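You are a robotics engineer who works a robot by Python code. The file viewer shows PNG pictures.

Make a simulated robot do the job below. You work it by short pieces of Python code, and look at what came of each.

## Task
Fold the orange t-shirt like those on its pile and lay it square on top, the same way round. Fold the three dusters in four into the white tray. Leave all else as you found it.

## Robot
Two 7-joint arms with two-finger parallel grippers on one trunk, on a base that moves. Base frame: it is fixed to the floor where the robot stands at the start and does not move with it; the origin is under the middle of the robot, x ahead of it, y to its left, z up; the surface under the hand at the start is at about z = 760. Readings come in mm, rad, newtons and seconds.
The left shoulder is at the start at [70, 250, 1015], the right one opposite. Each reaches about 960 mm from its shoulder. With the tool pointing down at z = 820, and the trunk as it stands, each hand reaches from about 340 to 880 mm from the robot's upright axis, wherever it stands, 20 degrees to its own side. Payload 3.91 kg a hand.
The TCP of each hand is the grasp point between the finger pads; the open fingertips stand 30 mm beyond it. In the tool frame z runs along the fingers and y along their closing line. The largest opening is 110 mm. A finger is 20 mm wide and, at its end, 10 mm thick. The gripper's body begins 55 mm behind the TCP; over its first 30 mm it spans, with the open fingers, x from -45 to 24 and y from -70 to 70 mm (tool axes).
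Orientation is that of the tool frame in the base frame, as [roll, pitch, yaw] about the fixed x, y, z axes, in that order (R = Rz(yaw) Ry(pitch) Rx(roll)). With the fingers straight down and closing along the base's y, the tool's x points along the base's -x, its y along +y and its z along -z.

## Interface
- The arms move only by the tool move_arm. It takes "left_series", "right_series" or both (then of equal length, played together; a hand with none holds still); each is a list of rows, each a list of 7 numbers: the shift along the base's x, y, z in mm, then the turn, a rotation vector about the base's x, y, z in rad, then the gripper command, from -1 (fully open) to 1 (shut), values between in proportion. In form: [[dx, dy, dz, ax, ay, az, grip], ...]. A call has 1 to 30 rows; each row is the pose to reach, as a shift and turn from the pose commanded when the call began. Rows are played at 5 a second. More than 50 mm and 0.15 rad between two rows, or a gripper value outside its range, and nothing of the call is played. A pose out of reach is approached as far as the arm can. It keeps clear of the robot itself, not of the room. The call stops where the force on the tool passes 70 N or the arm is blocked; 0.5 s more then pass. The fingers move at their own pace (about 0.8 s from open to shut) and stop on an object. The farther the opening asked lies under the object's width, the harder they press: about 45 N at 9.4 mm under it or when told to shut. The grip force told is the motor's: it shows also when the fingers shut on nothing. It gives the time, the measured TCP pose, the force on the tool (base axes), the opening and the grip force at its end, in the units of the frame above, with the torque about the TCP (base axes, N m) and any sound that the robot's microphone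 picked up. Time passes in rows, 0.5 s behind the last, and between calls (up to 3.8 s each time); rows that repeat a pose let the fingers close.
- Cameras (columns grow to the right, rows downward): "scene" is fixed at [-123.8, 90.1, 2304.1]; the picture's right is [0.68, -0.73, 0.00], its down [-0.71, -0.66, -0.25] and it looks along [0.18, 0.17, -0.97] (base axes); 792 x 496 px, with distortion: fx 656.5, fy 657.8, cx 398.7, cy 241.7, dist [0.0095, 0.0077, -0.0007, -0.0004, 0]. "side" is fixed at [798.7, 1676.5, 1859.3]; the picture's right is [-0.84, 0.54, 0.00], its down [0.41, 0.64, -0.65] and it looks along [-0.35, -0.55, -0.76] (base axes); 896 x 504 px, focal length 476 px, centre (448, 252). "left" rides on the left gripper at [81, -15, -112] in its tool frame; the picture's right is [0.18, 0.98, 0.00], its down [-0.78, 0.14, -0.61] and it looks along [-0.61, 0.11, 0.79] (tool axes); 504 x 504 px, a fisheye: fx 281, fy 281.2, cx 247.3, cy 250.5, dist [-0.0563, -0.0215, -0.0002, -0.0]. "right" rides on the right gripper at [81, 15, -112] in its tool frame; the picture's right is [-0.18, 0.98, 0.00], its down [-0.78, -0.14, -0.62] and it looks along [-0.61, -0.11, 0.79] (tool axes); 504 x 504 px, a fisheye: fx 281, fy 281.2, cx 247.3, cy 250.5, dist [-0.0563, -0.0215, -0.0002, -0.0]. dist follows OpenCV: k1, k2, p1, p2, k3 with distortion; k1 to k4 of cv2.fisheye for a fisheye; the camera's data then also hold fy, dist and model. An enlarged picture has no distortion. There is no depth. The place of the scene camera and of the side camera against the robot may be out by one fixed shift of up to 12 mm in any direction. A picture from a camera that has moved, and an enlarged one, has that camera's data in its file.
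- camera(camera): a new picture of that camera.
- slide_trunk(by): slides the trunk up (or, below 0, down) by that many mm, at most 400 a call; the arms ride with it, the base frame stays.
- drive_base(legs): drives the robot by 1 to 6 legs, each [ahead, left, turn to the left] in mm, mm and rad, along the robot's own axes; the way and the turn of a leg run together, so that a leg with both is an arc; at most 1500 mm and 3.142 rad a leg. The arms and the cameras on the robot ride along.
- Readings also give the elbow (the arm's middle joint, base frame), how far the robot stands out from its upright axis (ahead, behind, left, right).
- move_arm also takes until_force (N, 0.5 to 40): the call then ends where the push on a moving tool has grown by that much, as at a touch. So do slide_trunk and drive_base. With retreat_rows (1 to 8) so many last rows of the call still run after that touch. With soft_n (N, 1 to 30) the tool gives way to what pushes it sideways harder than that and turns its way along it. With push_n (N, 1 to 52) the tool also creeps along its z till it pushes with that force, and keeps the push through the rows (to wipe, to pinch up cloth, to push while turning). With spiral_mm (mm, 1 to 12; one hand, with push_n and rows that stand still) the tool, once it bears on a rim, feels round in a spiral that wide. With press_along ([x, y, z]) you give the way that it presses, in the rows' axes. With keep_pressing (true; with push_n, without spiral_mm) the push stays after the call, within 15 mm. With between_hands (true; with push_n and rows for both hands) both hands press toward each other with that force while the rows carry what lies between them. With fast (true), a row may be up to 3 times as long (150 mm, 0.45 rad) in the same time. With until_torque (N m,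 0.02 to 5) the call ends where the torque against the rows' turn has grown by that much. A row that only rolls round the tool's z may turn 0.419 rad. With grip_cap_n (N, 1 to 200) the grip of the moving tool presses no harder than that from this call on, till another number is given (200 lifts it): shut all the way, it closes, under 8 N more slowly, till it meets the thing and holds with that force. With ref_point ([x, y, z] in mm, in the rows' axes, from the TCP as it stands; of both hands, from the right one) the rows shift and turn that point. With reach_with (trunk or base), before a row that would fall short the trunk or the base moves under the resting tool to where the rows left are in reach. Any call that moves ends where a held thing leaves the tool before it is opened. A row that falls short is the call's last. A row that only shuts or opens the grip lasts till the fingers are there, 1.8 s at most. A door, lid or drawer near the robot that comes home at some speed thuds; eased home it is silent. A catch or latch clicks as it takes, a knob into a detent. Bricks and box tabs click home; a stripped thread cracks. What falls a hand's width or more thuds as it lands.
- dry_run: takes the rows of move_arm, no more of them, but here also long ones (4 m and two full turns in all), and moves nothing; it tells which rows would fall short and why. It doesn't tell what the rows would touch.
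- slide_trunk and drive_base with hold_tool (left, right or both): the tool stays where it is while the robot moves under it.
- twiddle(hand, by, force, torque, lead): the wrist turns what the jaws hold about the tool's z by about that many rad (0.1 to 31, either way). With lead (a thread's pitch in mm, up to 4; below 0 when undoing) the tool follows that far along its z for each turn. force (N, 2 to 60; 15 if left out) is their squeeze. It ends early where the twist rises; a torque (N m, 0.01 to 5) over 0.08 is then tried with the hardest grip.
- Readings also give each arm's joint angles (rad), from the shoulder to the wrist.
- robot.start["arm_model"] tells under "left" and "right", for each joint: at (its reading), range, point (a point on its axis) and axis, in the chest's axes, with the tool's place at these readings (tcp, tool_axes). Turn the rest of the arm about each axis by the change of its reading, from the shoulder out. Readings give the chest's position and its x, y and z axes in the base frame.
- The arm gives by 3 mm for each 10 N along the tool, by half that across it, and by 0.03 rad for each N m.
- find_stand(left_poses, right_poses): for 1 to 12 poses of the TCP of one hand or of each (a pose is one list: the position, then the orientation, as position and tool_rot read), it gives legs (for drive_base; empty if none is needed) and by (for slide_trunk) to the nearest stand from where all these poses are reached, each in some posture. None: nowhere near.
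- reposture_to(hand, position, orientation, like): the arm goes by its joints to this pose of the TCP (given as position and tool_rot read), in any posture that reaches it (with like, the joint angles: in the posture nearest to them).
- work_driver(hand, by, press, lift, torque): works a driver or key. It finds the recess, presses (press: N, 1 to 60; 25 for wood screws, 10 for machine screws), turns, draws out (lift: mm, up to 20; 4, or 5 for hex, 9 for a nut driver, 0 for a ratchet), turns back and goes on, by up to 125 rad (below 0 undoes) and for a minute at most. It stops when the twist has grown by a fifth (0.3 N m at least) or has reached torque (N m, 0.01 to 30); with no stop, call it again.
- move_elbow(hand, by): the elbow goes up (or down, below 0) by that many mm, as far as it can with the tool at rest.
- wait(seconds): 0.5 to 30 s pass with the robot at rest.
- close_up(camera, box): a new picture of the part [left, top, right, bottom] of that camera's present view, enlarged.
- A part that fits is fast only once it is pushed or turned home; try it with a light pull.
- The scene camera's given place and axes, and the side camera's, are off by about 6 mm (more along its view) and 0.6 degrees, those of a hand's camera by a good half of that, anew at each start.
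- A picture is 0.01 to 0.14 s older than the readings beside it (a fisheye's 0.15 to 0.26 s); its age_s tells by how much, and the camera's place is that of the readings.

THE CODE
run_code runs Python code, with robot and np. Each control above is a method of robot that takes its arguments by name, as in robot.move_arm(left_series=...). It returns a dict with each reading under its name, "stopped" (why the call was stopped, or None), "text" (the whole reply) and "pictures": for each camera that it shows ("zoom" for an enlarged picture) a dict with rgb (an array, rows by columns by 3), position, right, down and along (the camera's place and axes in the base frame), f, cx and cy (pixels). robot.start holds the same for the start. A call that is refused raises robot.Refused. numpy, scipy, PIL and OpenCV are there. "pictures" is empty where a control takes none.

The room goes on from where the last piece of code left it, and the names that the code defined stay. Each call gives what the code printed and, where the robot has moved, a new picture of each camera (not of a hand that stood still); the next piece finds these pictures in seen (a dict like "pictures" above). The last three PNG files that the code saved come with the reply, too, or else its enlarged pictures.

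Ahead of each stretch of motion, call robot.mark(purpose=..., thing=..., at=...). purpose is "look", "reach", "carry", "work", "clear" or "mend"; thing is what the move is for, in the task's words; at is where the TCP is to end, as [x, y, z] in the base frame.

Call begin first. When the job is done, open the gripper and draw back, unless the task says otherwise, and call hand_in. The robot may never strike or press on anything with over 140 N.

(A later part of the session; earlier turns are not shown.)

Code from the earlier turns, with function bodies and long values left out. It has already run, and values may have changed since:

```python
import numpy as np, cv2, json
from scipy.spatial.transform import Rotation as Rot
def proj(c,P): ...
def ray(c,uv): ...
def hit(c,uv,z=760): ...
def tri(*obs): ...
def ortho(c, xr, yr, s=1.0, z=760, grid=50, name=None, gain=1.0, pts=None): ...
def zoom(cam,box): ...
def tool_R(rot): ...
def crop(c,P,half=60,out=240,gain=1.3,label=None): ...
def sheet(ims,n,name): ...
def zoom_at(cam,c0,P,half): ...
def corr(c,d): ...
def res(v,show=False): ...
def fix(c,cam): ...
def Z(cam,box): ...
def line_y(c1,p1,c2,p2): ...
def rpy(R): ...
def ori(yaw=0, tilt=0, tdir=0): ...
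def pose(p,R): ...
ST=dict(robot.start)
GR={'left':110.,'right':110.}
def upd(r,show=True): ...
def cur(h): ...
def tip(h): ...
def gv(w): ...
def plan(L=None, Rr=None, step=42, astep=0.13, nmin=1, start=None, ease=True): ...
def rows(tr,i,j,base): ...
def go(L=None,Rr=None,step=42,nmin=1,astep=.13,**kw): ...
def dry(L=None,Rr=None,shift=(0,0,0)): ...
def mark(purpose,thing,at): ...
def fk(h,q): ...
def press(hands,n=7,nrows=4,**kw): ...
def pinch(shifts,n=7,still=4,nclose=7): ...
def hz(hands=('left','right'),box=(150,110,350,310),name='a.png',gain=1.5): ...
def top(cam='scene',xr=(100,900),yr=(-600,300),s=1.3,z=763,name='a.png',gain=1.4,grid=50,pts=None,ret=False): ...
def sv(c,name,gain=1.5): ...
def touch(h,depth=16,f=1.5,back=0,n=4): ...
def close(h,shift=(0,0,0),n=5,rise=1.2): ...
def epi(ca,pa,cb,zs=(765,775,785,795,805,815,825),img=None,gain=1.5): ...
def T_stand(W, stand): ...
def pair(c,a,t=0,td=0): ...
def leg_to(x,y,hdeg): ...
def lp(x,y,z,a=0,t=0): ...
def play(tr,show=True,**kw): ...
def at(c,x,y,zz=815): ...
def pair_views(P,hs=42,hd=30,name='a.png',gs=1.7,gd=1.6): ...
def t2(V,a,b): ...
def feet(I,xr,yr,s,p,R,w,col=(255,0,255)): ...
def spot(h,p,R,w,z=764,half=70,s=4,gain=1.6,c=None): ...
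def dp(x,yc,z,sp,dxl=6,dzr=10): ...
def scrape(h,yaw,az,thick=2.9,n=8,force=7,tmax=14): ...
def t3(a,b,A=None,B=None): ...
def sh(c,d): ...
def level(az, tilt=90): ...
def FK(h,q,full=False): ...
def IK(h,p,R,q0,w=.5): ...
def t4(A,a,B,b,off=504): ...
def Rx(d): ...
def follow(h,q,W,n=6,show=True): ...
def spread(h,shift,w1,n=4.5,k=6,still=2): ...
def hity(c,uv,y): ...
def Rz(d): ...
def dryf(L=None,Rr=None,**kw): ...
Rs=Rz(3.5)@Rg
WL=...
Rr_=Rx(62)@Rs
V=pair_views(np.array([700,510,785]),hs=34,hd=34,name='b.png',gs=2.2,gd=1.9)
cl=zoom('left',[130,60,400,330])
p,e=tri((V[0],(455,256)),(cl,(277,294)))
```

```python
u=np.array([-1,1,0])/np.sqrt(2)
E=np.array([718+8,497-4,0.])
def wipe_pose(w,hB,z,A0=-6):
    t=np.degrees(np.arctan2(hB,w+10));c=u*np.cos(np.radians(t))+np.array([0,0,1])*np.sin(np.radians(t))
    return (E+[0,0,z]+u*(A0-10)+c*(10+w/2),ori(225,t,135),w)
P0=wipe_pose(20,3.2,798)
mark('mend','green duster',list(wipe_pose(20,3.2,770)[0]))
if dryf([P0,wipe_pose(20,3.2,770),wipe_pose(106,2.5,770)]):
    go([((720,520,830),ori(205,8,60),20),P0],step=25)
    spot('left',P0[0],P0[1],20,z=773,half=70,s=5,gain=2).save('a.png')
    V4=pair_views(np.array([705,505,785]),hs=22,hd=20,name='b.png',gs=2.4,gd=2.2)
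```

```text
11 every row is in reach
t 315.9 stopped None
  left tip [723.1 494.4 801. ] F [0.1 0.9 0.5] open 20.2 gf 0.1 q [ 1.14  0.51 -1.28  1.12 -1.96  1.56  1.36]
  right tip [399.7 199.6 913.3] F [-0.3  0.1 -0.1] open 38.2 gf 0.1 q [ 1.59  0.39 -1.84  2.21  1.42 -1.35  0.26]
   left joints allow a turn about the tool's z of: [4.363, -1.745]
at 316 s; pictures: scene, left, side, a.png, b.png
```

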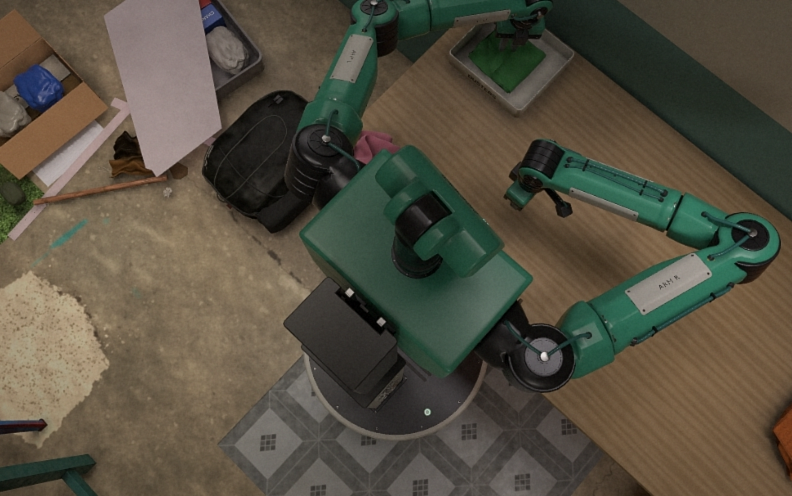

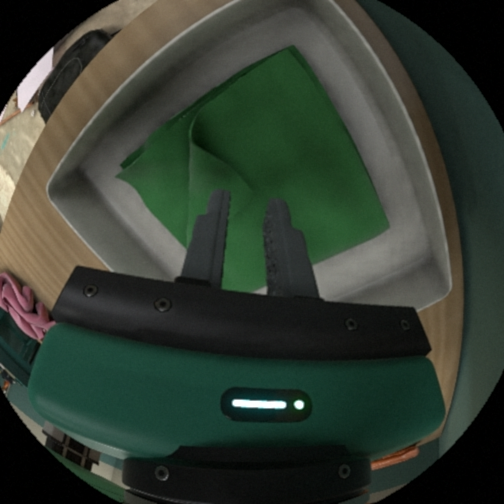

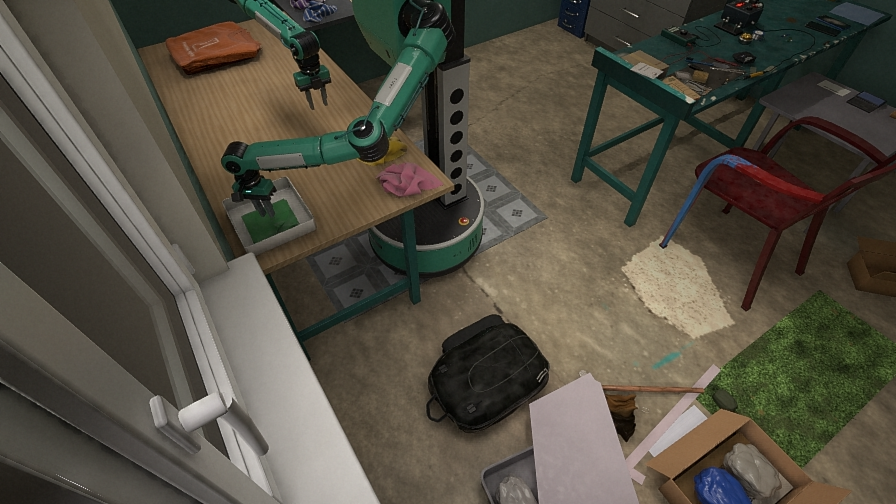

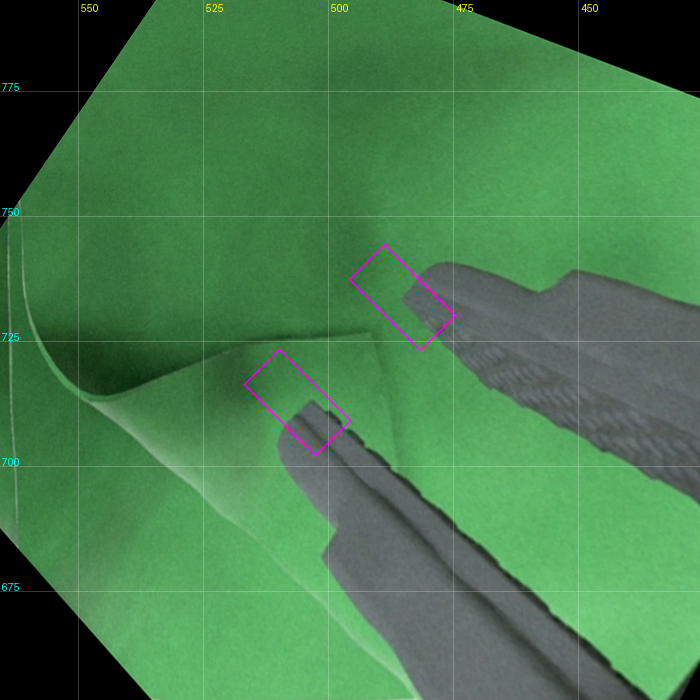

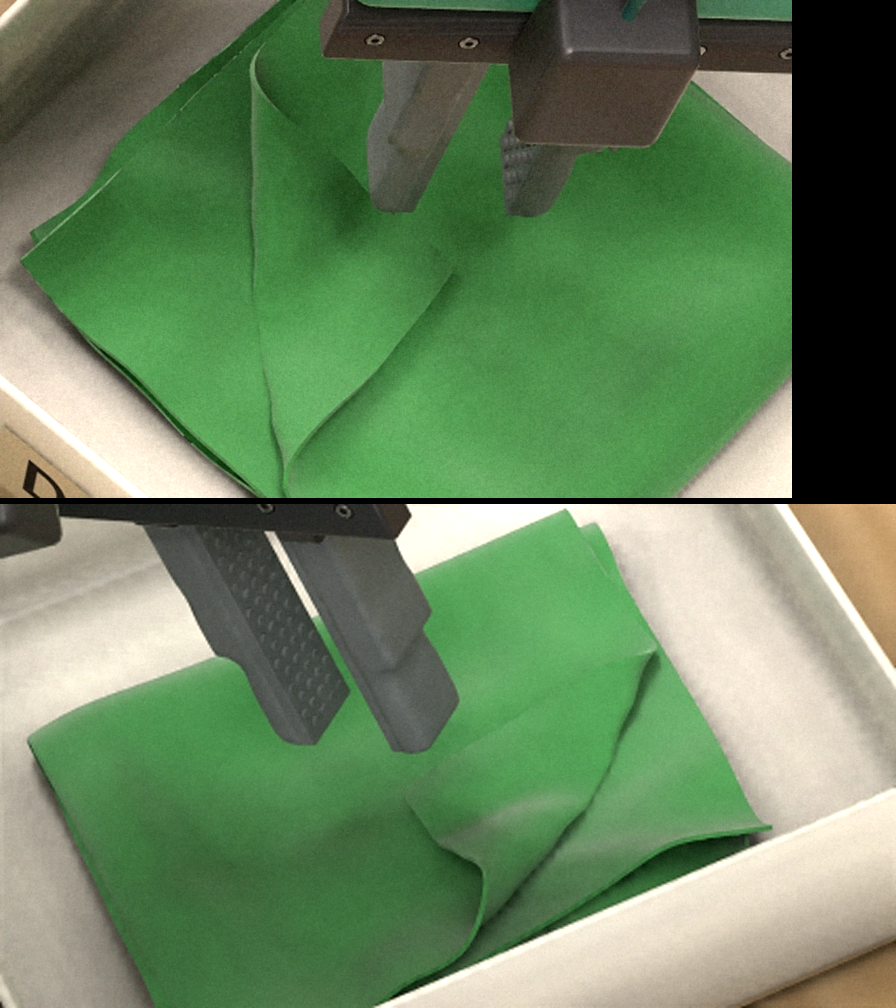

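```python
E=E+[1.5,-2,0]
go([wipe_pose(20,3.2,776)],nmin=3)
touch('left',12,2.0,n=3)
p,R=cur('left');z0=tip('left')[2]-(wipe_pose(20,3.2,0)[0][2]);print(z0,ST['left_ft_torque'])
ref=wipe_pose(20,3.2,z0);p0=ref[0]-30*ref[1][:,2]
rs=[[0,0,0,0,0,0,gv(20)]]*2
for k in range(1,13):
    w=20+(107-20)*k/12;P=wipe_pose(w,3.2-0.6*k/12,z0)
    rs.append([*map(float,P[0]-30*P[1][:,2]-p0),*map(float,Rot.from_matrix(P[1]@ref[1].T).as_rotvec()),gv(w)])
GR['left']=107.
r=upd(robot.move_arm(left_series=rs+[rs[-1]],push_n=4.5,press_along=[0,0,-1]));print(ST['left_ft_torque'])
V4=pair_views(np.array([705,505,785]),hs=32,hd=28,name='b.png',gs=2.4,gd=2.2)
```

```text
t 317.0 stopped None
  left tip [725.7 493.7 778. ] F [-0.1  0.7 -0.2] open 20.2 gf 0.1 q [ 1.12  0.49 -1.29  1.06 -1.97  1.52  1.33]
  right tip [399.9 199.5 913.3] F [-0.3  0.   0.1] open 38.2 gf 0.1 q [ 1.59  0.39 -1.84  2.21  1.42 -1.35  0.26]
   left joints allow a turn about the tool's z of: [4.363, -1.745]
t 318.4 stopped stopped in row 3 (left hand): the force on the tool changed by as much as was asked; the commanded pose now lies on the row's line, as far along as the tool got
  left tip [725.3 494.1 767.7] F [ 0.4 -0.1  1.1] open 20.2 gf 0.1 q [ 1.1   0.48 -1.3   1.05 -1.98  1.5   1.33]
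  right tip [399.8 199.5 913.2] F [0.  0.  0.1] open 38.2 gf 0.1 q [ 1.59  0.39 -1.84  2.21  1.42 -1.35  0.26]
   left joints allow a turn about the tool's z of: [4.363, -1.745] | stopped in row 3 (left hand): the force on the tool changed by as much as was asked; the commanded pose now lies on the row's line, as far along as the tool got
765.5365004176113 [0.0, 0.01, 0.01]
t 321.8 stopped None
  left tip [695.3 524.4 767.2] F [ 1. -1.  4.] open 104.8 gf 0.2 q [ 1.04  0.64 -1.26  1.25 -1.97  1.43  1.36]
  right tip [399.7 199.5 913.3] F [-0.3  0.1  0.1] open 38.2 gf 0.0 q [ 1.59  0.39 -1.84  2.21  1.42 -1.35  0.26]
   left joints allow a turn about the tool's z of: [4.363, -1.745]
[-0.19, -0.16, 0.0]
at 322 s; pictures: scene, left, side, b.png
```

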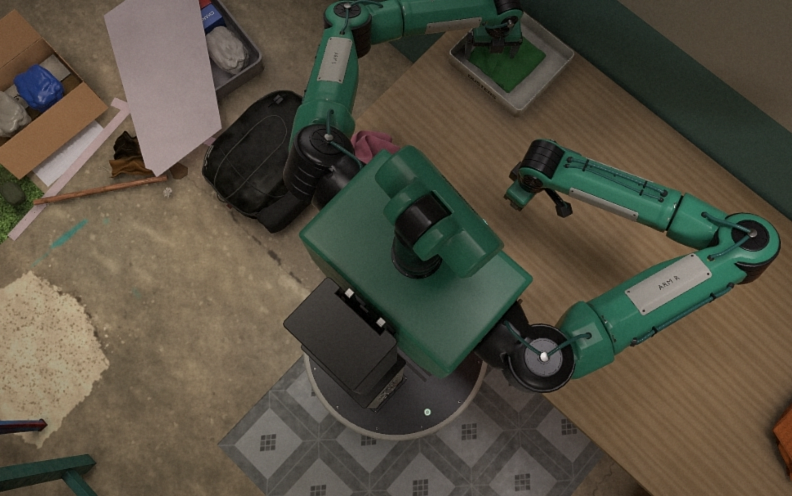

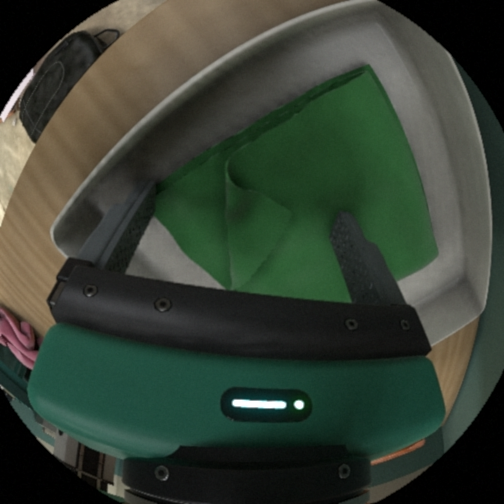

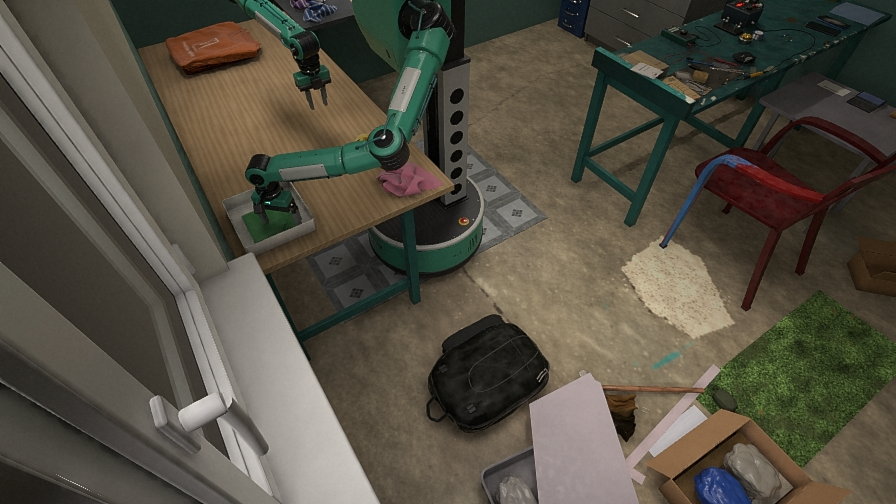

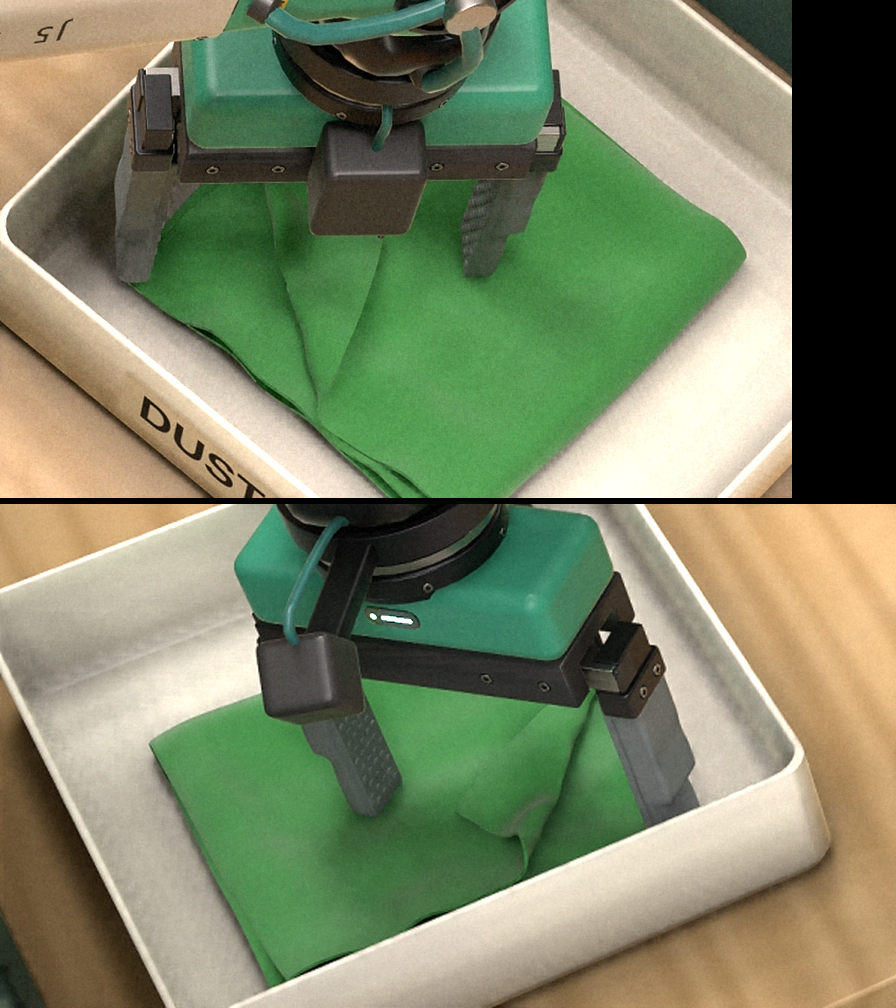

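```python
E=E+u*24
P0=wipe_pose(20,1.2,797)
p=tip('left')
go([(p+[0,0,24],None,104),P0],step=14,nmin=6)
spot('left',P0[0],P0[1],20,z=771,half=70,s=5,gain=2).save('a.png')
V4=pair_views(np.array([690,520,780]),hs=22,hd=20,name='b.png',gs=2.4,gd=2.2)
```

```text
t 323.4 stopped None
  left tip [706.6 512.  795.8] F [ 0.1 -0.1 -0.2] open 20.5 gf 0.0 q [ 1.1   0.6  -1.26  1.23 -1.95  1.51  1.37]
  right tip [399.9 199.7 913.3] F [-0.1  0.1  0. ] open 38.2 gf 0.2 q [ 1.59  0.39 -1.84  2.21  1.42 -1.35  0.26]
   left joints allow a turn about the tool's z of: [4.363, -1.745]
at 323 s; pictures: scene, left, side, a.png, b.png
```

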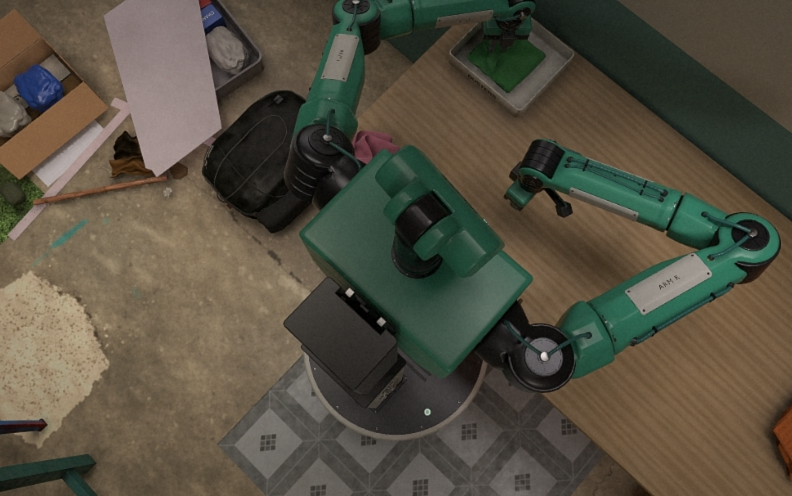

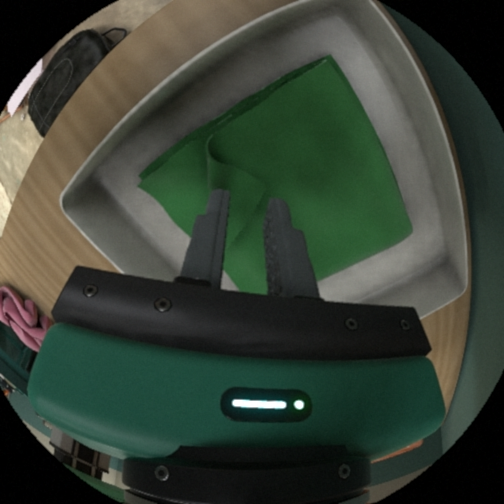

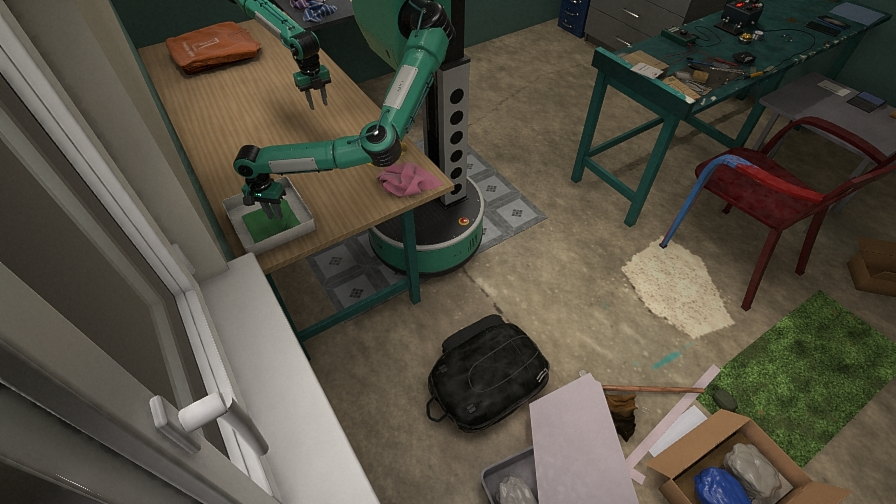

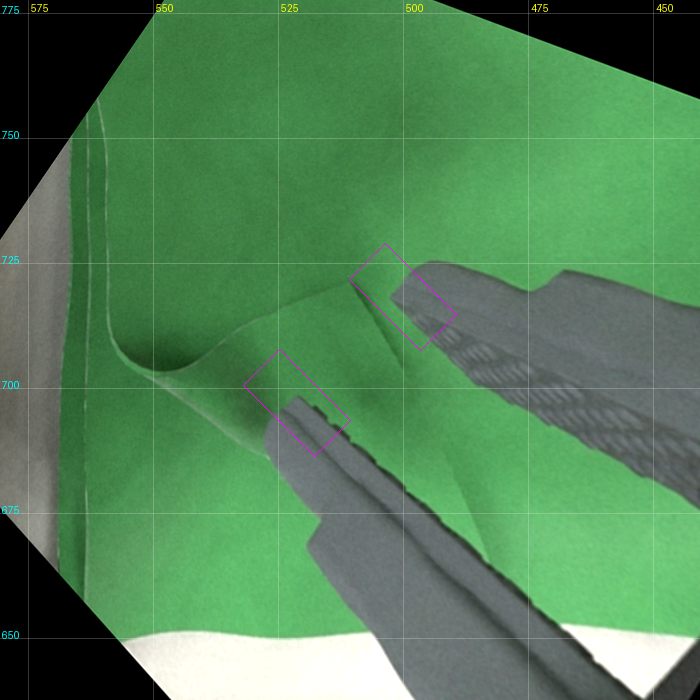

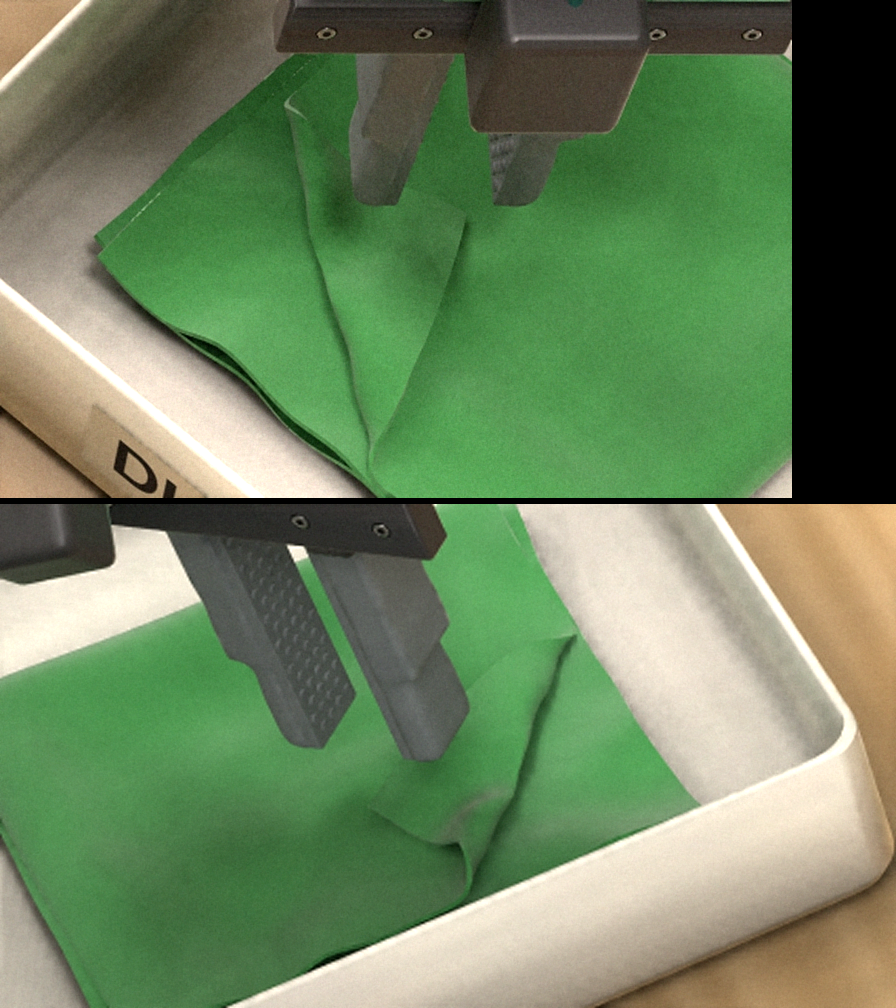

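```python
AZ=143;u=np.array([np.cos(np.radians(AZ)),np.sin(np.radians(AZ)),0])
E=np.array([720.,509,0.])
def wipe_pose(w,hB,z,A0=-9):
    t=np.degrees(np.arctan2(hB,w+10));c=u*np.cos(np.radians(t))+np.array([0,0,1])*np.sin(np.radians(t))
    return (E+[0,0,z]+u*(A0-10)+c*(10+w/2),ori(90+AZ,t,AZ),w)
def wipe(w0,w1,h0,h1,n,f=6,still=2):
    ref=wipe_pose(w0,h0,0);p0=ref[0]-30*ref[1][:,2];rs=[[0,0,0,0,0,0,gv(w0)]]*still
    for k in range(1,n+1):
        w=w0+(w1-w0)*k/n;P=wipe_pose(w,h0+(h1-h0)*k/n,0)
        rs.append([*map(float,P[0]-30*P[1][:,2]-p0),*map(float,Rot.from_matrix(P[1]@ref[1].T).as_rotvec()),gv(w)])
    GR['left']=float(w1)
    r=upd(robot.move_arm(left_series=rs+[rs[-1]],push_n=f,press_along=[0,0,-1]))
    F=np.array(ST['left_contact_force']);T=np.array(ST['left_ft_torque'])*1000-np.cross([0,0,-30],F)
    s=(T[0]*u[1]-T[1]*u[0])/F[2];print('load centre along u',round(s,1),'of',(w1+10)/2,'F_u',round(F@u,1));return r
go([wipe_pose(12,1.0,772)],nmin=4)
touch('left',9,2.0,n=2)
wipe(12,42,1.0,0.9,5)
cl=zoom('left',[130,100,370,300]);sv(cl,'a.png',2.2)
V4=pair_views(np.array([690,520,780]),hs=24,hd=22,name='b.png',gs=2.4,gd=2.2)
```

```text
t 324.6 stopped None
  left tip [722.6 506.  772.4] F [ 0.2 -0.2 -0.3] open 11.5 gf 0.2 q [ 1.08  0.54 -1.26  1.12 -1.97  1.47  1.46]
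  right tip [399.8 199.7 913.3] F [-0.2  0.3  0.3] open 38.2 gf 0.0 q [ 1.59  0.39 -1.84  2.21  1.42 -1.35  0.26]
   left joints allow a turn about the tool's z of: [4.363, -1.571]
t 325.8 stopped stopped in row 2 (left hand): the force on the tool changed by as much as was asked; the commanded pose now lies on the row's line, as far along as the tool got
  left tip [722.6 506.3 766.4] F [0.1 0.3 1.5] open 11.5 gf 0.1 q [ 1.08  0.53 -1.26  1.1  -1.98  1.46  1.45]
  right tip [399.7 199.6 913.2] F [-0.3  0.3  0.2] open 38.2 gf 0.1 q [ 1.59  0.39 -1.84  2.21  1.42 -1.35  0.26]
   left joints allow a turn about the tool's z of: [4.363, -1.571] | stopped in row 2 (left hand): the force on the tool changed by as much as was asked; the commanded pose now lies on the row's line, as far along as the tool got
t 327.8 stopped None
  left tip [711.5 513.6 766.1] F [ 1.7 -0.7  6.3] open 42.5 gf 0.0 q [ 1.05  0.59 -1.25  1.18 -1.98  1.44  1.46]
  right tip [399.7 199.2 913.3] F [0.  0.2 0.1] open 38.2 gf 0.1 q [ 1.59  0.39 -1.84  2.21  1.42 -1.35  0.26]
   left joints allow a turn about the tool's z of: [4.363, -1.571]
load centre along u -2.0 of 26.0 F_u -1.8
at 328 s; pictures: scene, left, side, a.png, b.png
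```

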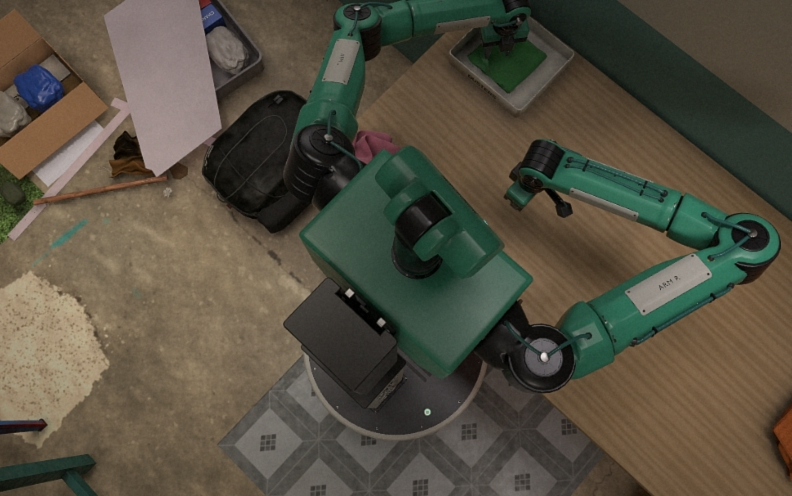

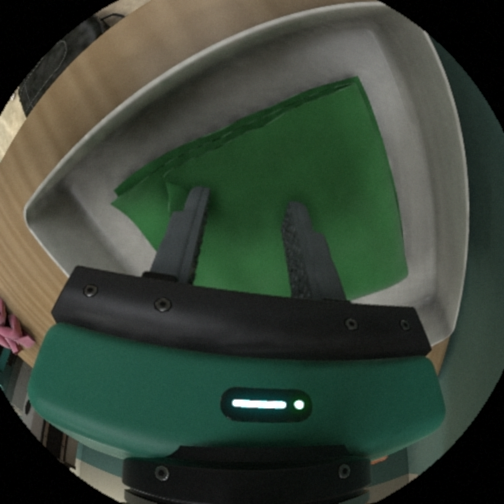

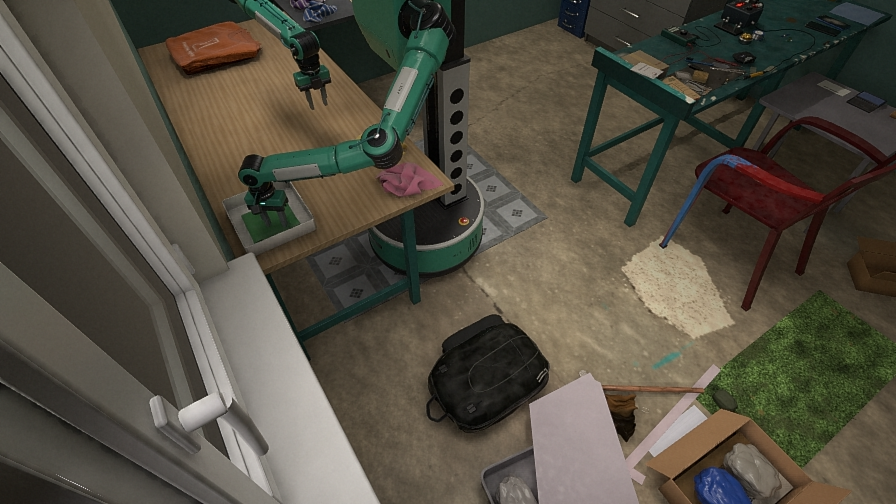

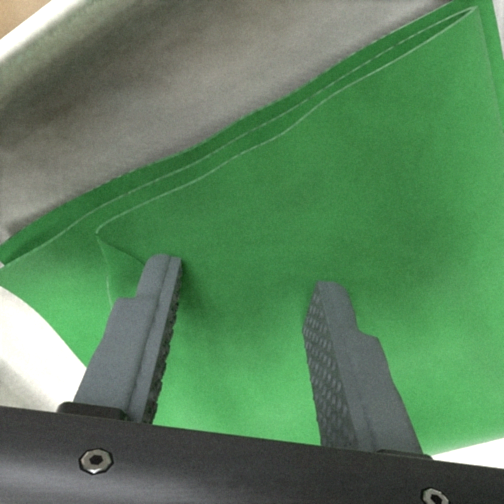

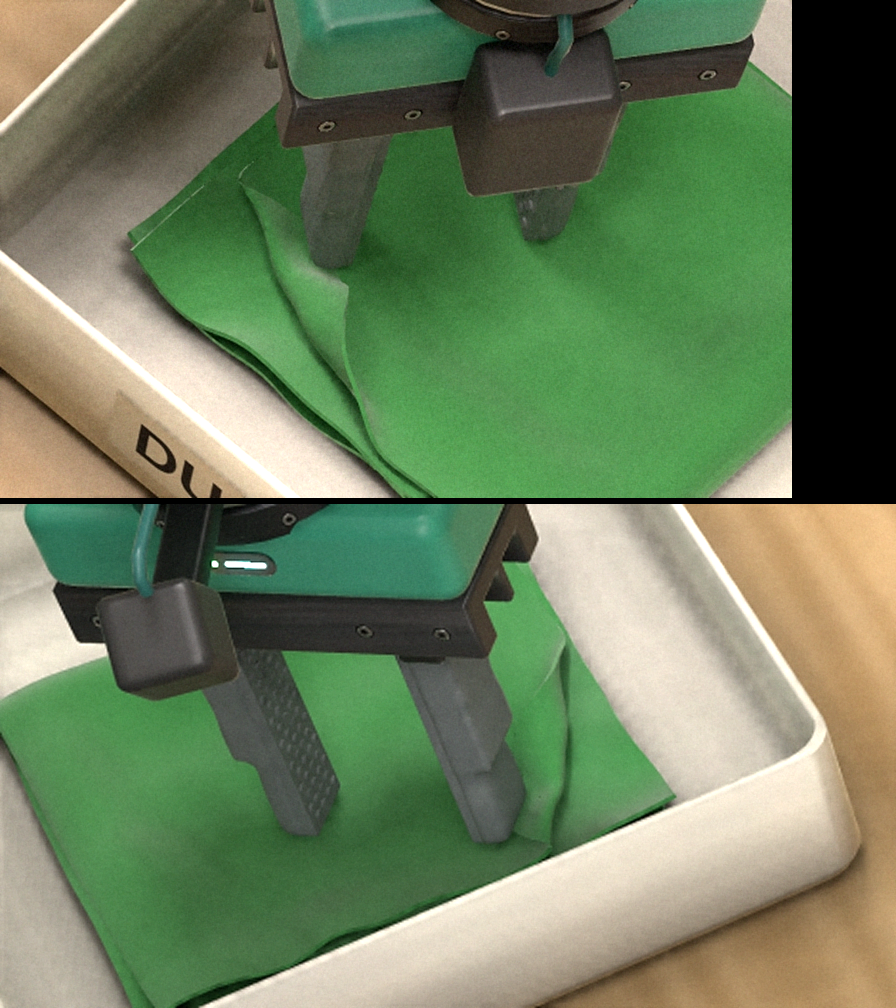

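```python
wipe(42,104,0.9,0.6,9,f=5.5,still=0)
p=tip('left')
mark('clear','green duster',[640,560,900])
go([(p+[0,0,35],None,100),((680,545,860),ori(215),60)],step=25)
V4=pair_views(np.array([715,495,780]),hs=34,hd=34,name='b.png',gs=2.4,gd=2.2)
cl=zoom('left',[100,60,400,330]);sv(cl,'a.png',2.2)
```

```text
t 330.1 stopped None
  left tip [686.3 533.  767. ] F [ 1.7 -0.8  6.8] open 103.0 gf 0.1 q [ 1.02  0.67 -1.24  1.29 -1.97  1.43  1.49]
  right tip [399.7 199.3 913.4] F [-0.3  0.5  0.3] open 38.2 gf 0.0 q [ 1.59  0.39 -1.84  2.21  1.43 -1.35  0.26]
   left joints allow a turn about the tool's z of: [4.538, -1.571]
load centre along u 24.0 of 57.0 F_u -1.8
t 331.6 stopped None
  left tip [679.1 546.1 857. ] F [-0.3 -0.1 -0.1] open 60.1 gf 0.1 q [ 1.12  0.77 -1.22  1.44 -1.89  1.55  1.23]
  right tip [399.8 199.8 913.3] F [-0.2  0.1  0.2] open 38.2 gf 0.0 q [ 1.59  0.39 -1.84  2.21  1.43 -1.35  0.26]
   left joints allow a turn about the tool's z of: [4.189, -1.745]
at 332 s; pictures: scene, left, side, b.png, a.png
```

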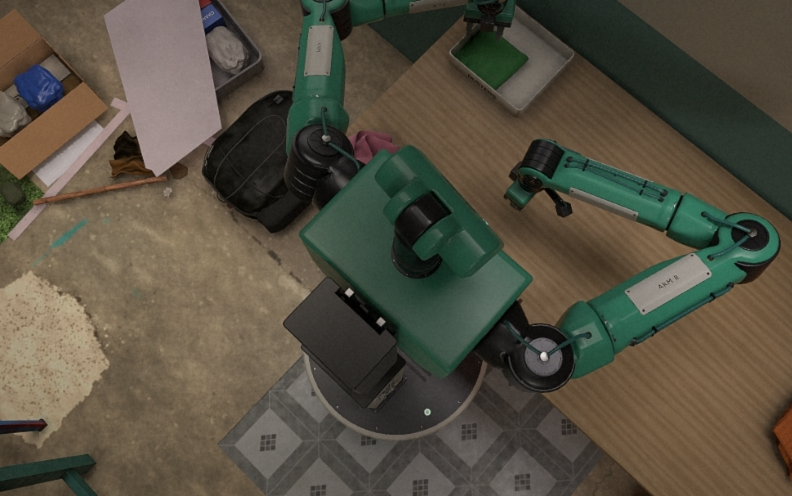

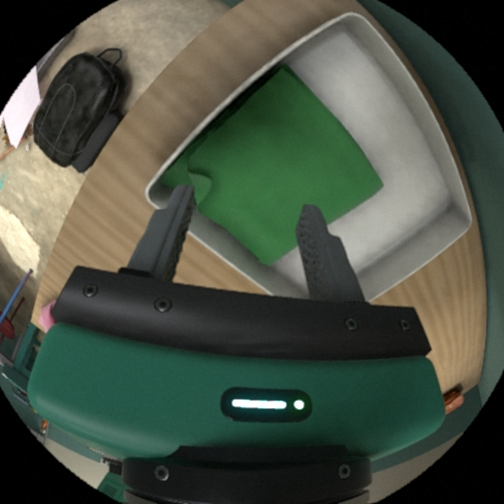

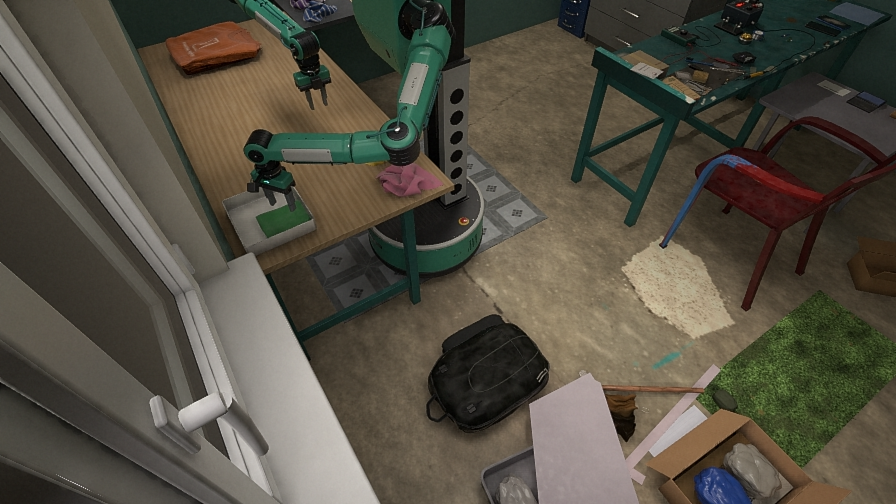

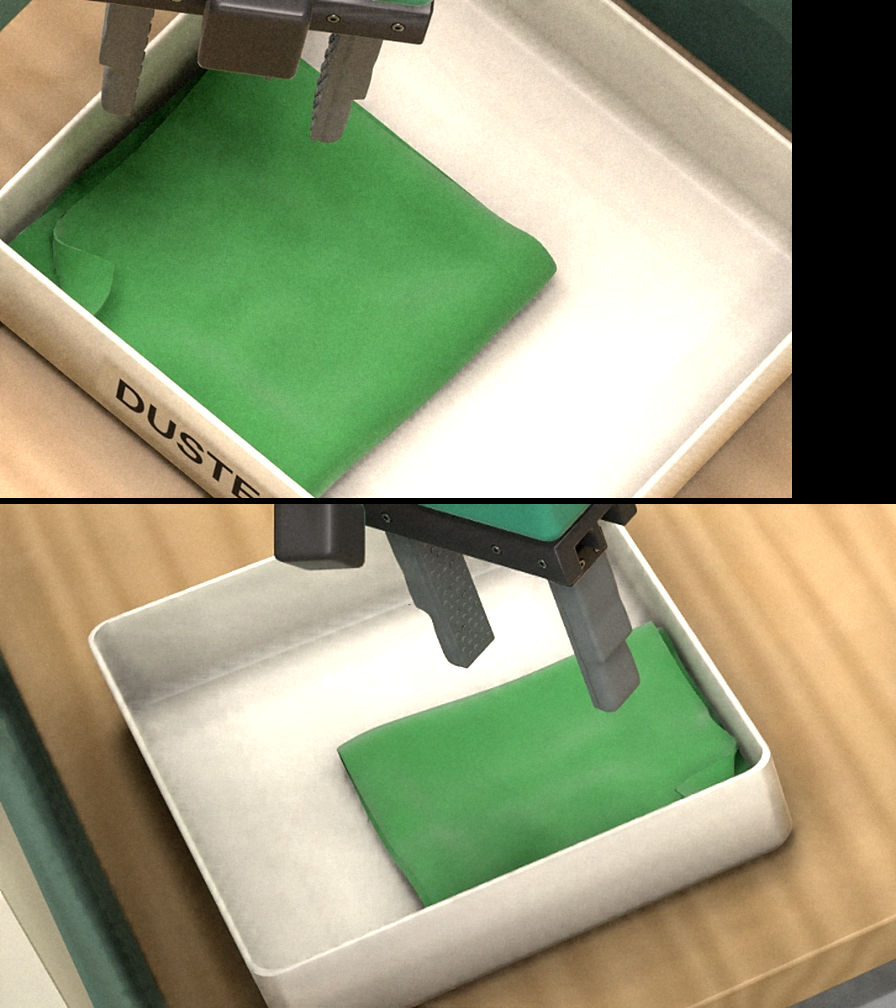

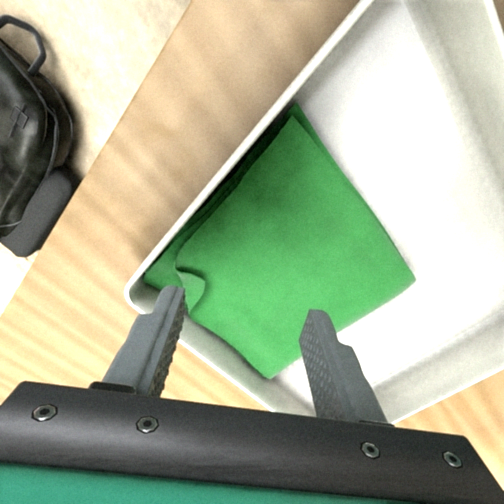

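```python
V5=pair_views(np.array([645,560,780]),hs=15,hd=13,name='b.png',gs=2.6,gd=2.4)
cl=zoom('left',[150,130,250,230]);sv(cl,'a.png',2.6)
top('scene',(590,840),(350,630),3,z=772,name='c.png',gain=2.2,grid=25)
```

```text
at 332 s; pictures: b.png, a.png, c.png
```

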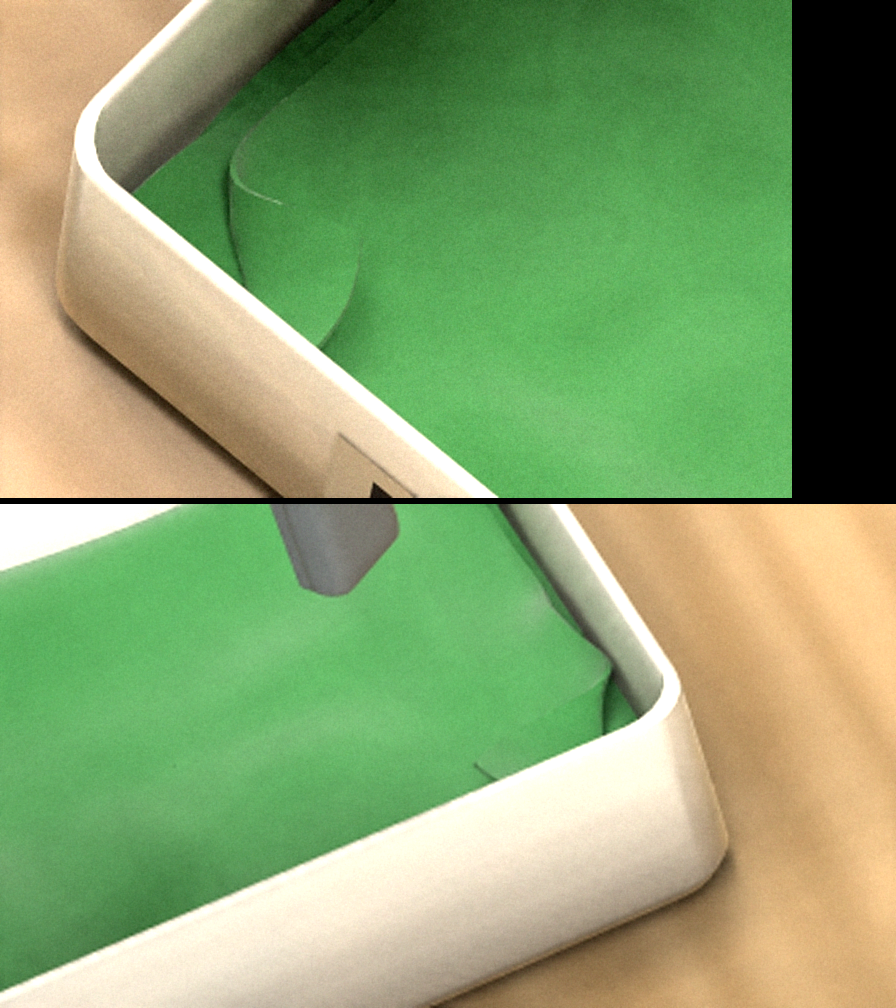

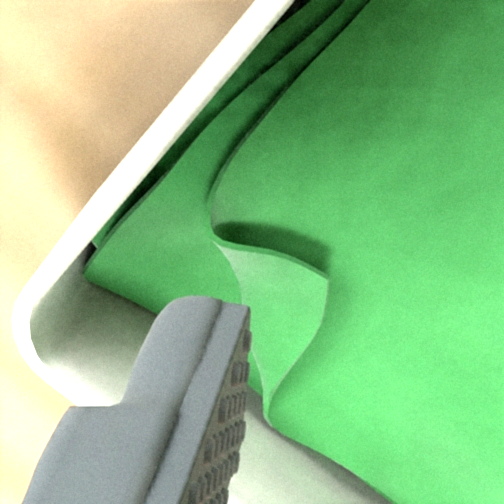

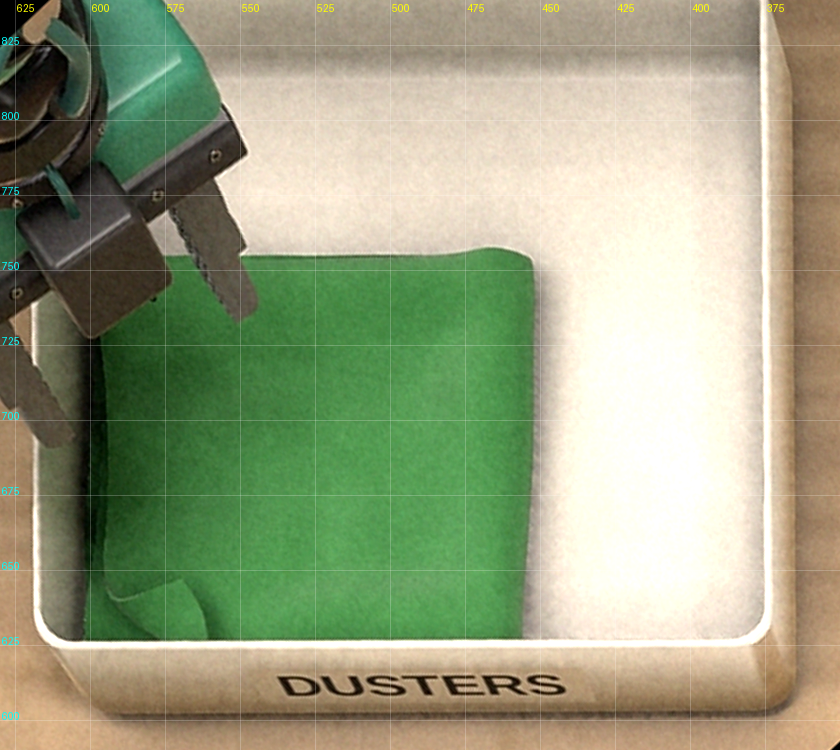

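```python
print('ear tip',t2(V5,(355,228),(474,764)))
c=Z('scene',[440,0,590,120]);sv(c,'c.png',1.6)
for P in [(610,368,811),(821,367,811),(607,600,811)]: print(proj(c,np.array(P,float)).round())
AZ=133;u=np.array([np.cos(np.radians(AZ)),np.sin(np.radians(AZ)),0]);E=np.array([649.,560,0])
def wipe_pose(w,hB,z,B0=-17):
    t=np.degrees(np.arctan2(hB,w+10));c=u*np.cos(np.radians(t))+np.array([0,0,1])*np.sin(np.radians(t))
    return (E+[0,0,z+hB]+u*B0-c*(w/2),ori(90+AZ,t,AZ),w)
P0=wipe_pose(45,3.5,805)
mark('mend','green duster',list(wipe_pose(45,3.5,766)[0]))
go([P0],step=25)
spot('left',P0[0],P0[1],45,z=780,half=80,s=5,gain=2).save('a.png')
```

```text
ear tip (array([641.8, 566.3, 784.2]), 0.9)
[417. 456.]
[645. 225.]
[124. 219.]
t 332.7 stopped None
  left tip [676.1 531.8 807.2] F [0.  0.  0.2] open 44.6 gf 0.0 q [ 1.08  0.69 -1.26  1.36 -1.94  1.55  1.37]
  right tip [399.7 199.9 913.4] F [-0.5  0.1  0. ] open 38.2 gf 0.0 q [ 1.59  0.39 -1.84  2.21  1.42 -1.35  0.26]
   left joints allow a turn about the tool's z of: [4.363, -1.745]
at 333 s; pictures: scene, left, side, c.png, a.png
```

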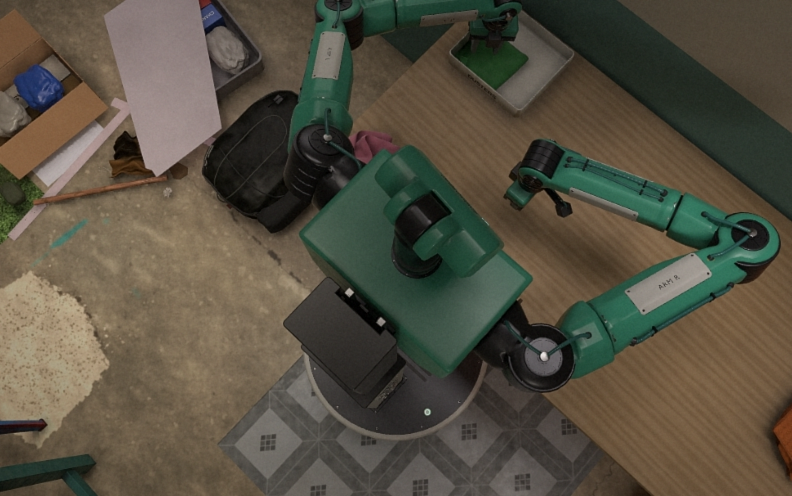

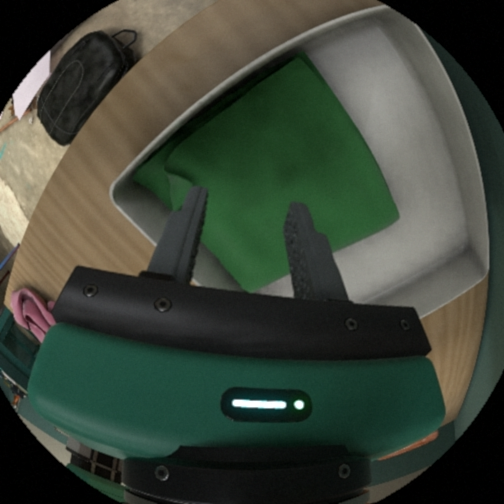

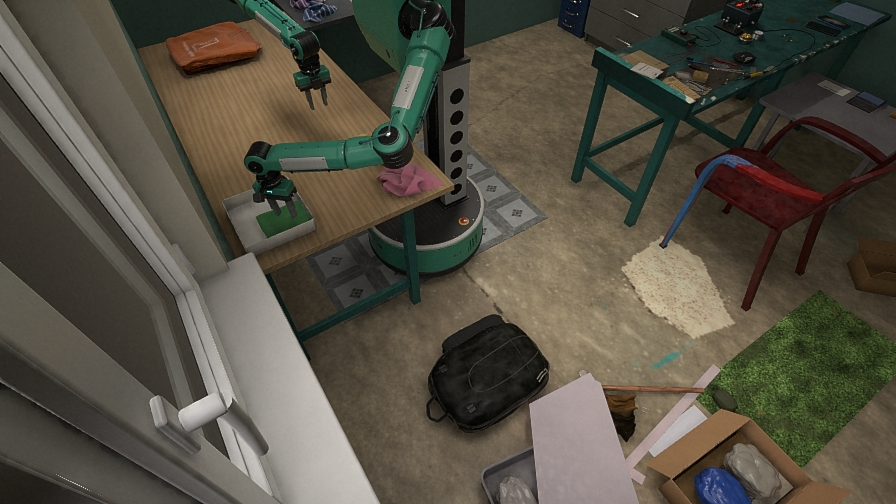

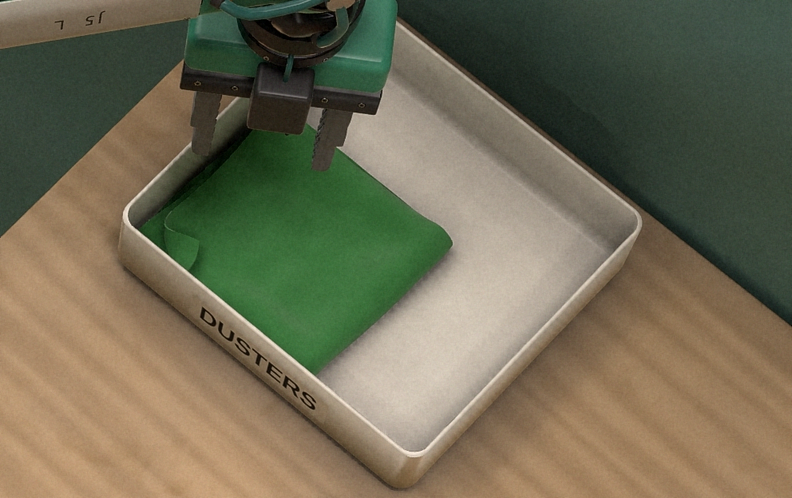

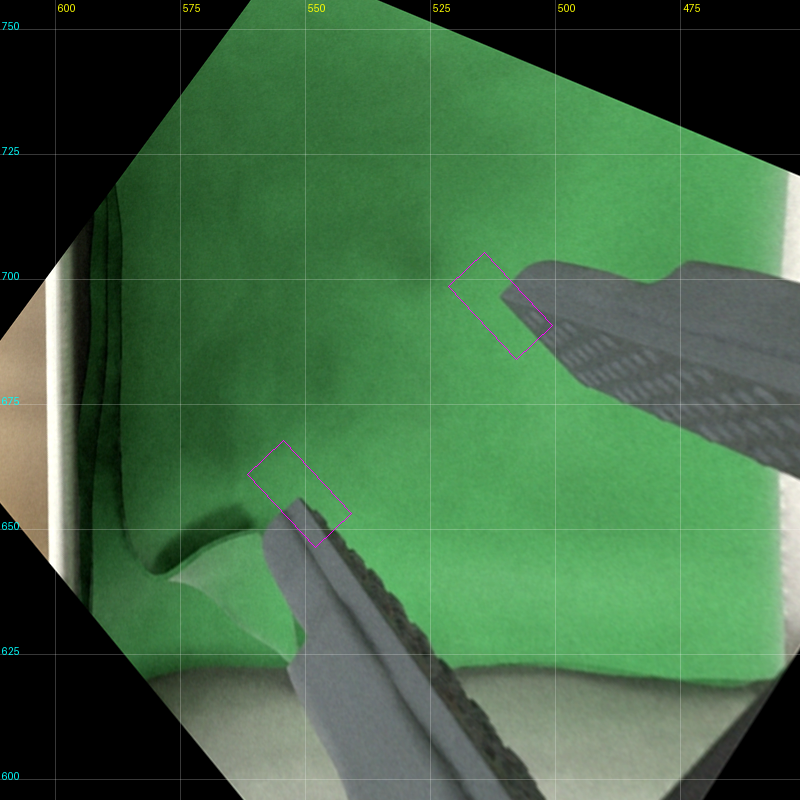

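```python
E=E-4*u
go([wipe_pose(45,3.5,771)],nmin=4)
touch('left',9,2.0,n=2)
wipe(45,101,3.5,2.8,9,f=4,still=1)
p=tip('left')
mark('clear','green duster',[640,540,880])
go([(p+[0,0,35],None,98),((660,520,880),ori(200),60)],step=28)
V4=pair_views(np.array([715,495,780]),hs=34,hd=34,name='b.png',gs=2.4,gd=2.2)
cl=zoom('left',[100,60,400,330]);sv(cl,'a.png',2.2)
```

```text
t 333.8 stopped None
  left tip [678.7 527.3 772.7] F [ 0.2 -0.1  0.2] open 44.6 gf 0.0 q [ 1.04  0.66 -1.27  1.31 -1.97  1.48  1.36]
  right tip [399.9 199.7 913.3] F [-0.4  0.1  0.4] open 38.2 gf 0.1 q [ 1.59  0.39 -1.84  2.21  1.42 -1.35  0.26]
   left joints allow a turn about the tool's z of: [4.363, -1.745]
t 334.9 stopped stopped in row 2 (left hand): the force on the tool changed by as much as was asked; the commanded pose now lies on the row's line, as far along as the tool got
  left tip [678.8 527.  768.8] F [-0.1 -0.2  0.3] open 44.6 gf 0.1 q [ 1.04  0.66 -1.27  1.3  -1.98  1.48  1.36]
  right tip [399.8 199.7 913.2] F [-0.1  0.3  0.2] open 38.2 gf 0.1 q [ 1.59  0.39 -1.84  2.21  1.43 -1.35  0.26]
   left joints allow a turn about the tool's z of: [4.363, -1.745] | stopped in row 2 (left hand): the force on the tool changed by as much as was asked; the commanded pose now lies on the row's line, as far along as the tool got
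t 337.4 stopped None
  left tip [697.9 507.2 767.4] F [-0.7  0.8  3.7] open 100.4 gf 0.1 q [ 1.05  0.61 -1.26  1.24 -1.98  1.45  1.34]
  right tip [399.8 199.6 913.3] F [-0.4  0.4  0.1] open 38.2 gf 0.0 q [ 1.59  0.39 -1.84  2.21  1.42 -1.35  0.26]
   left joints allow a turn about the tool's z of: [4.363, -1.745]
load centre along u -50.9 of 55.5 F_u 1.1
t 338.9 stopped None
  left tip [659.8 520.2 878.2] F [-0.1  0.   0.2] open 59.8 gf 0.0 q [ 1.15  0.78 -1.24  1.55 -1.88  1.59  1.06]
  right tip [399.8 199.8 913.3] F [-0.2  0.4  0.3] open 38.2 gf 0.0 q [ 1.59  0.39 -1.84  2.21  1.43 -1.35  0.26]
   left joints allow a turn about the tool's z of: [4.014, -1.92]
at 339 s; pictures: scene, left, side, b.png, a.png
```

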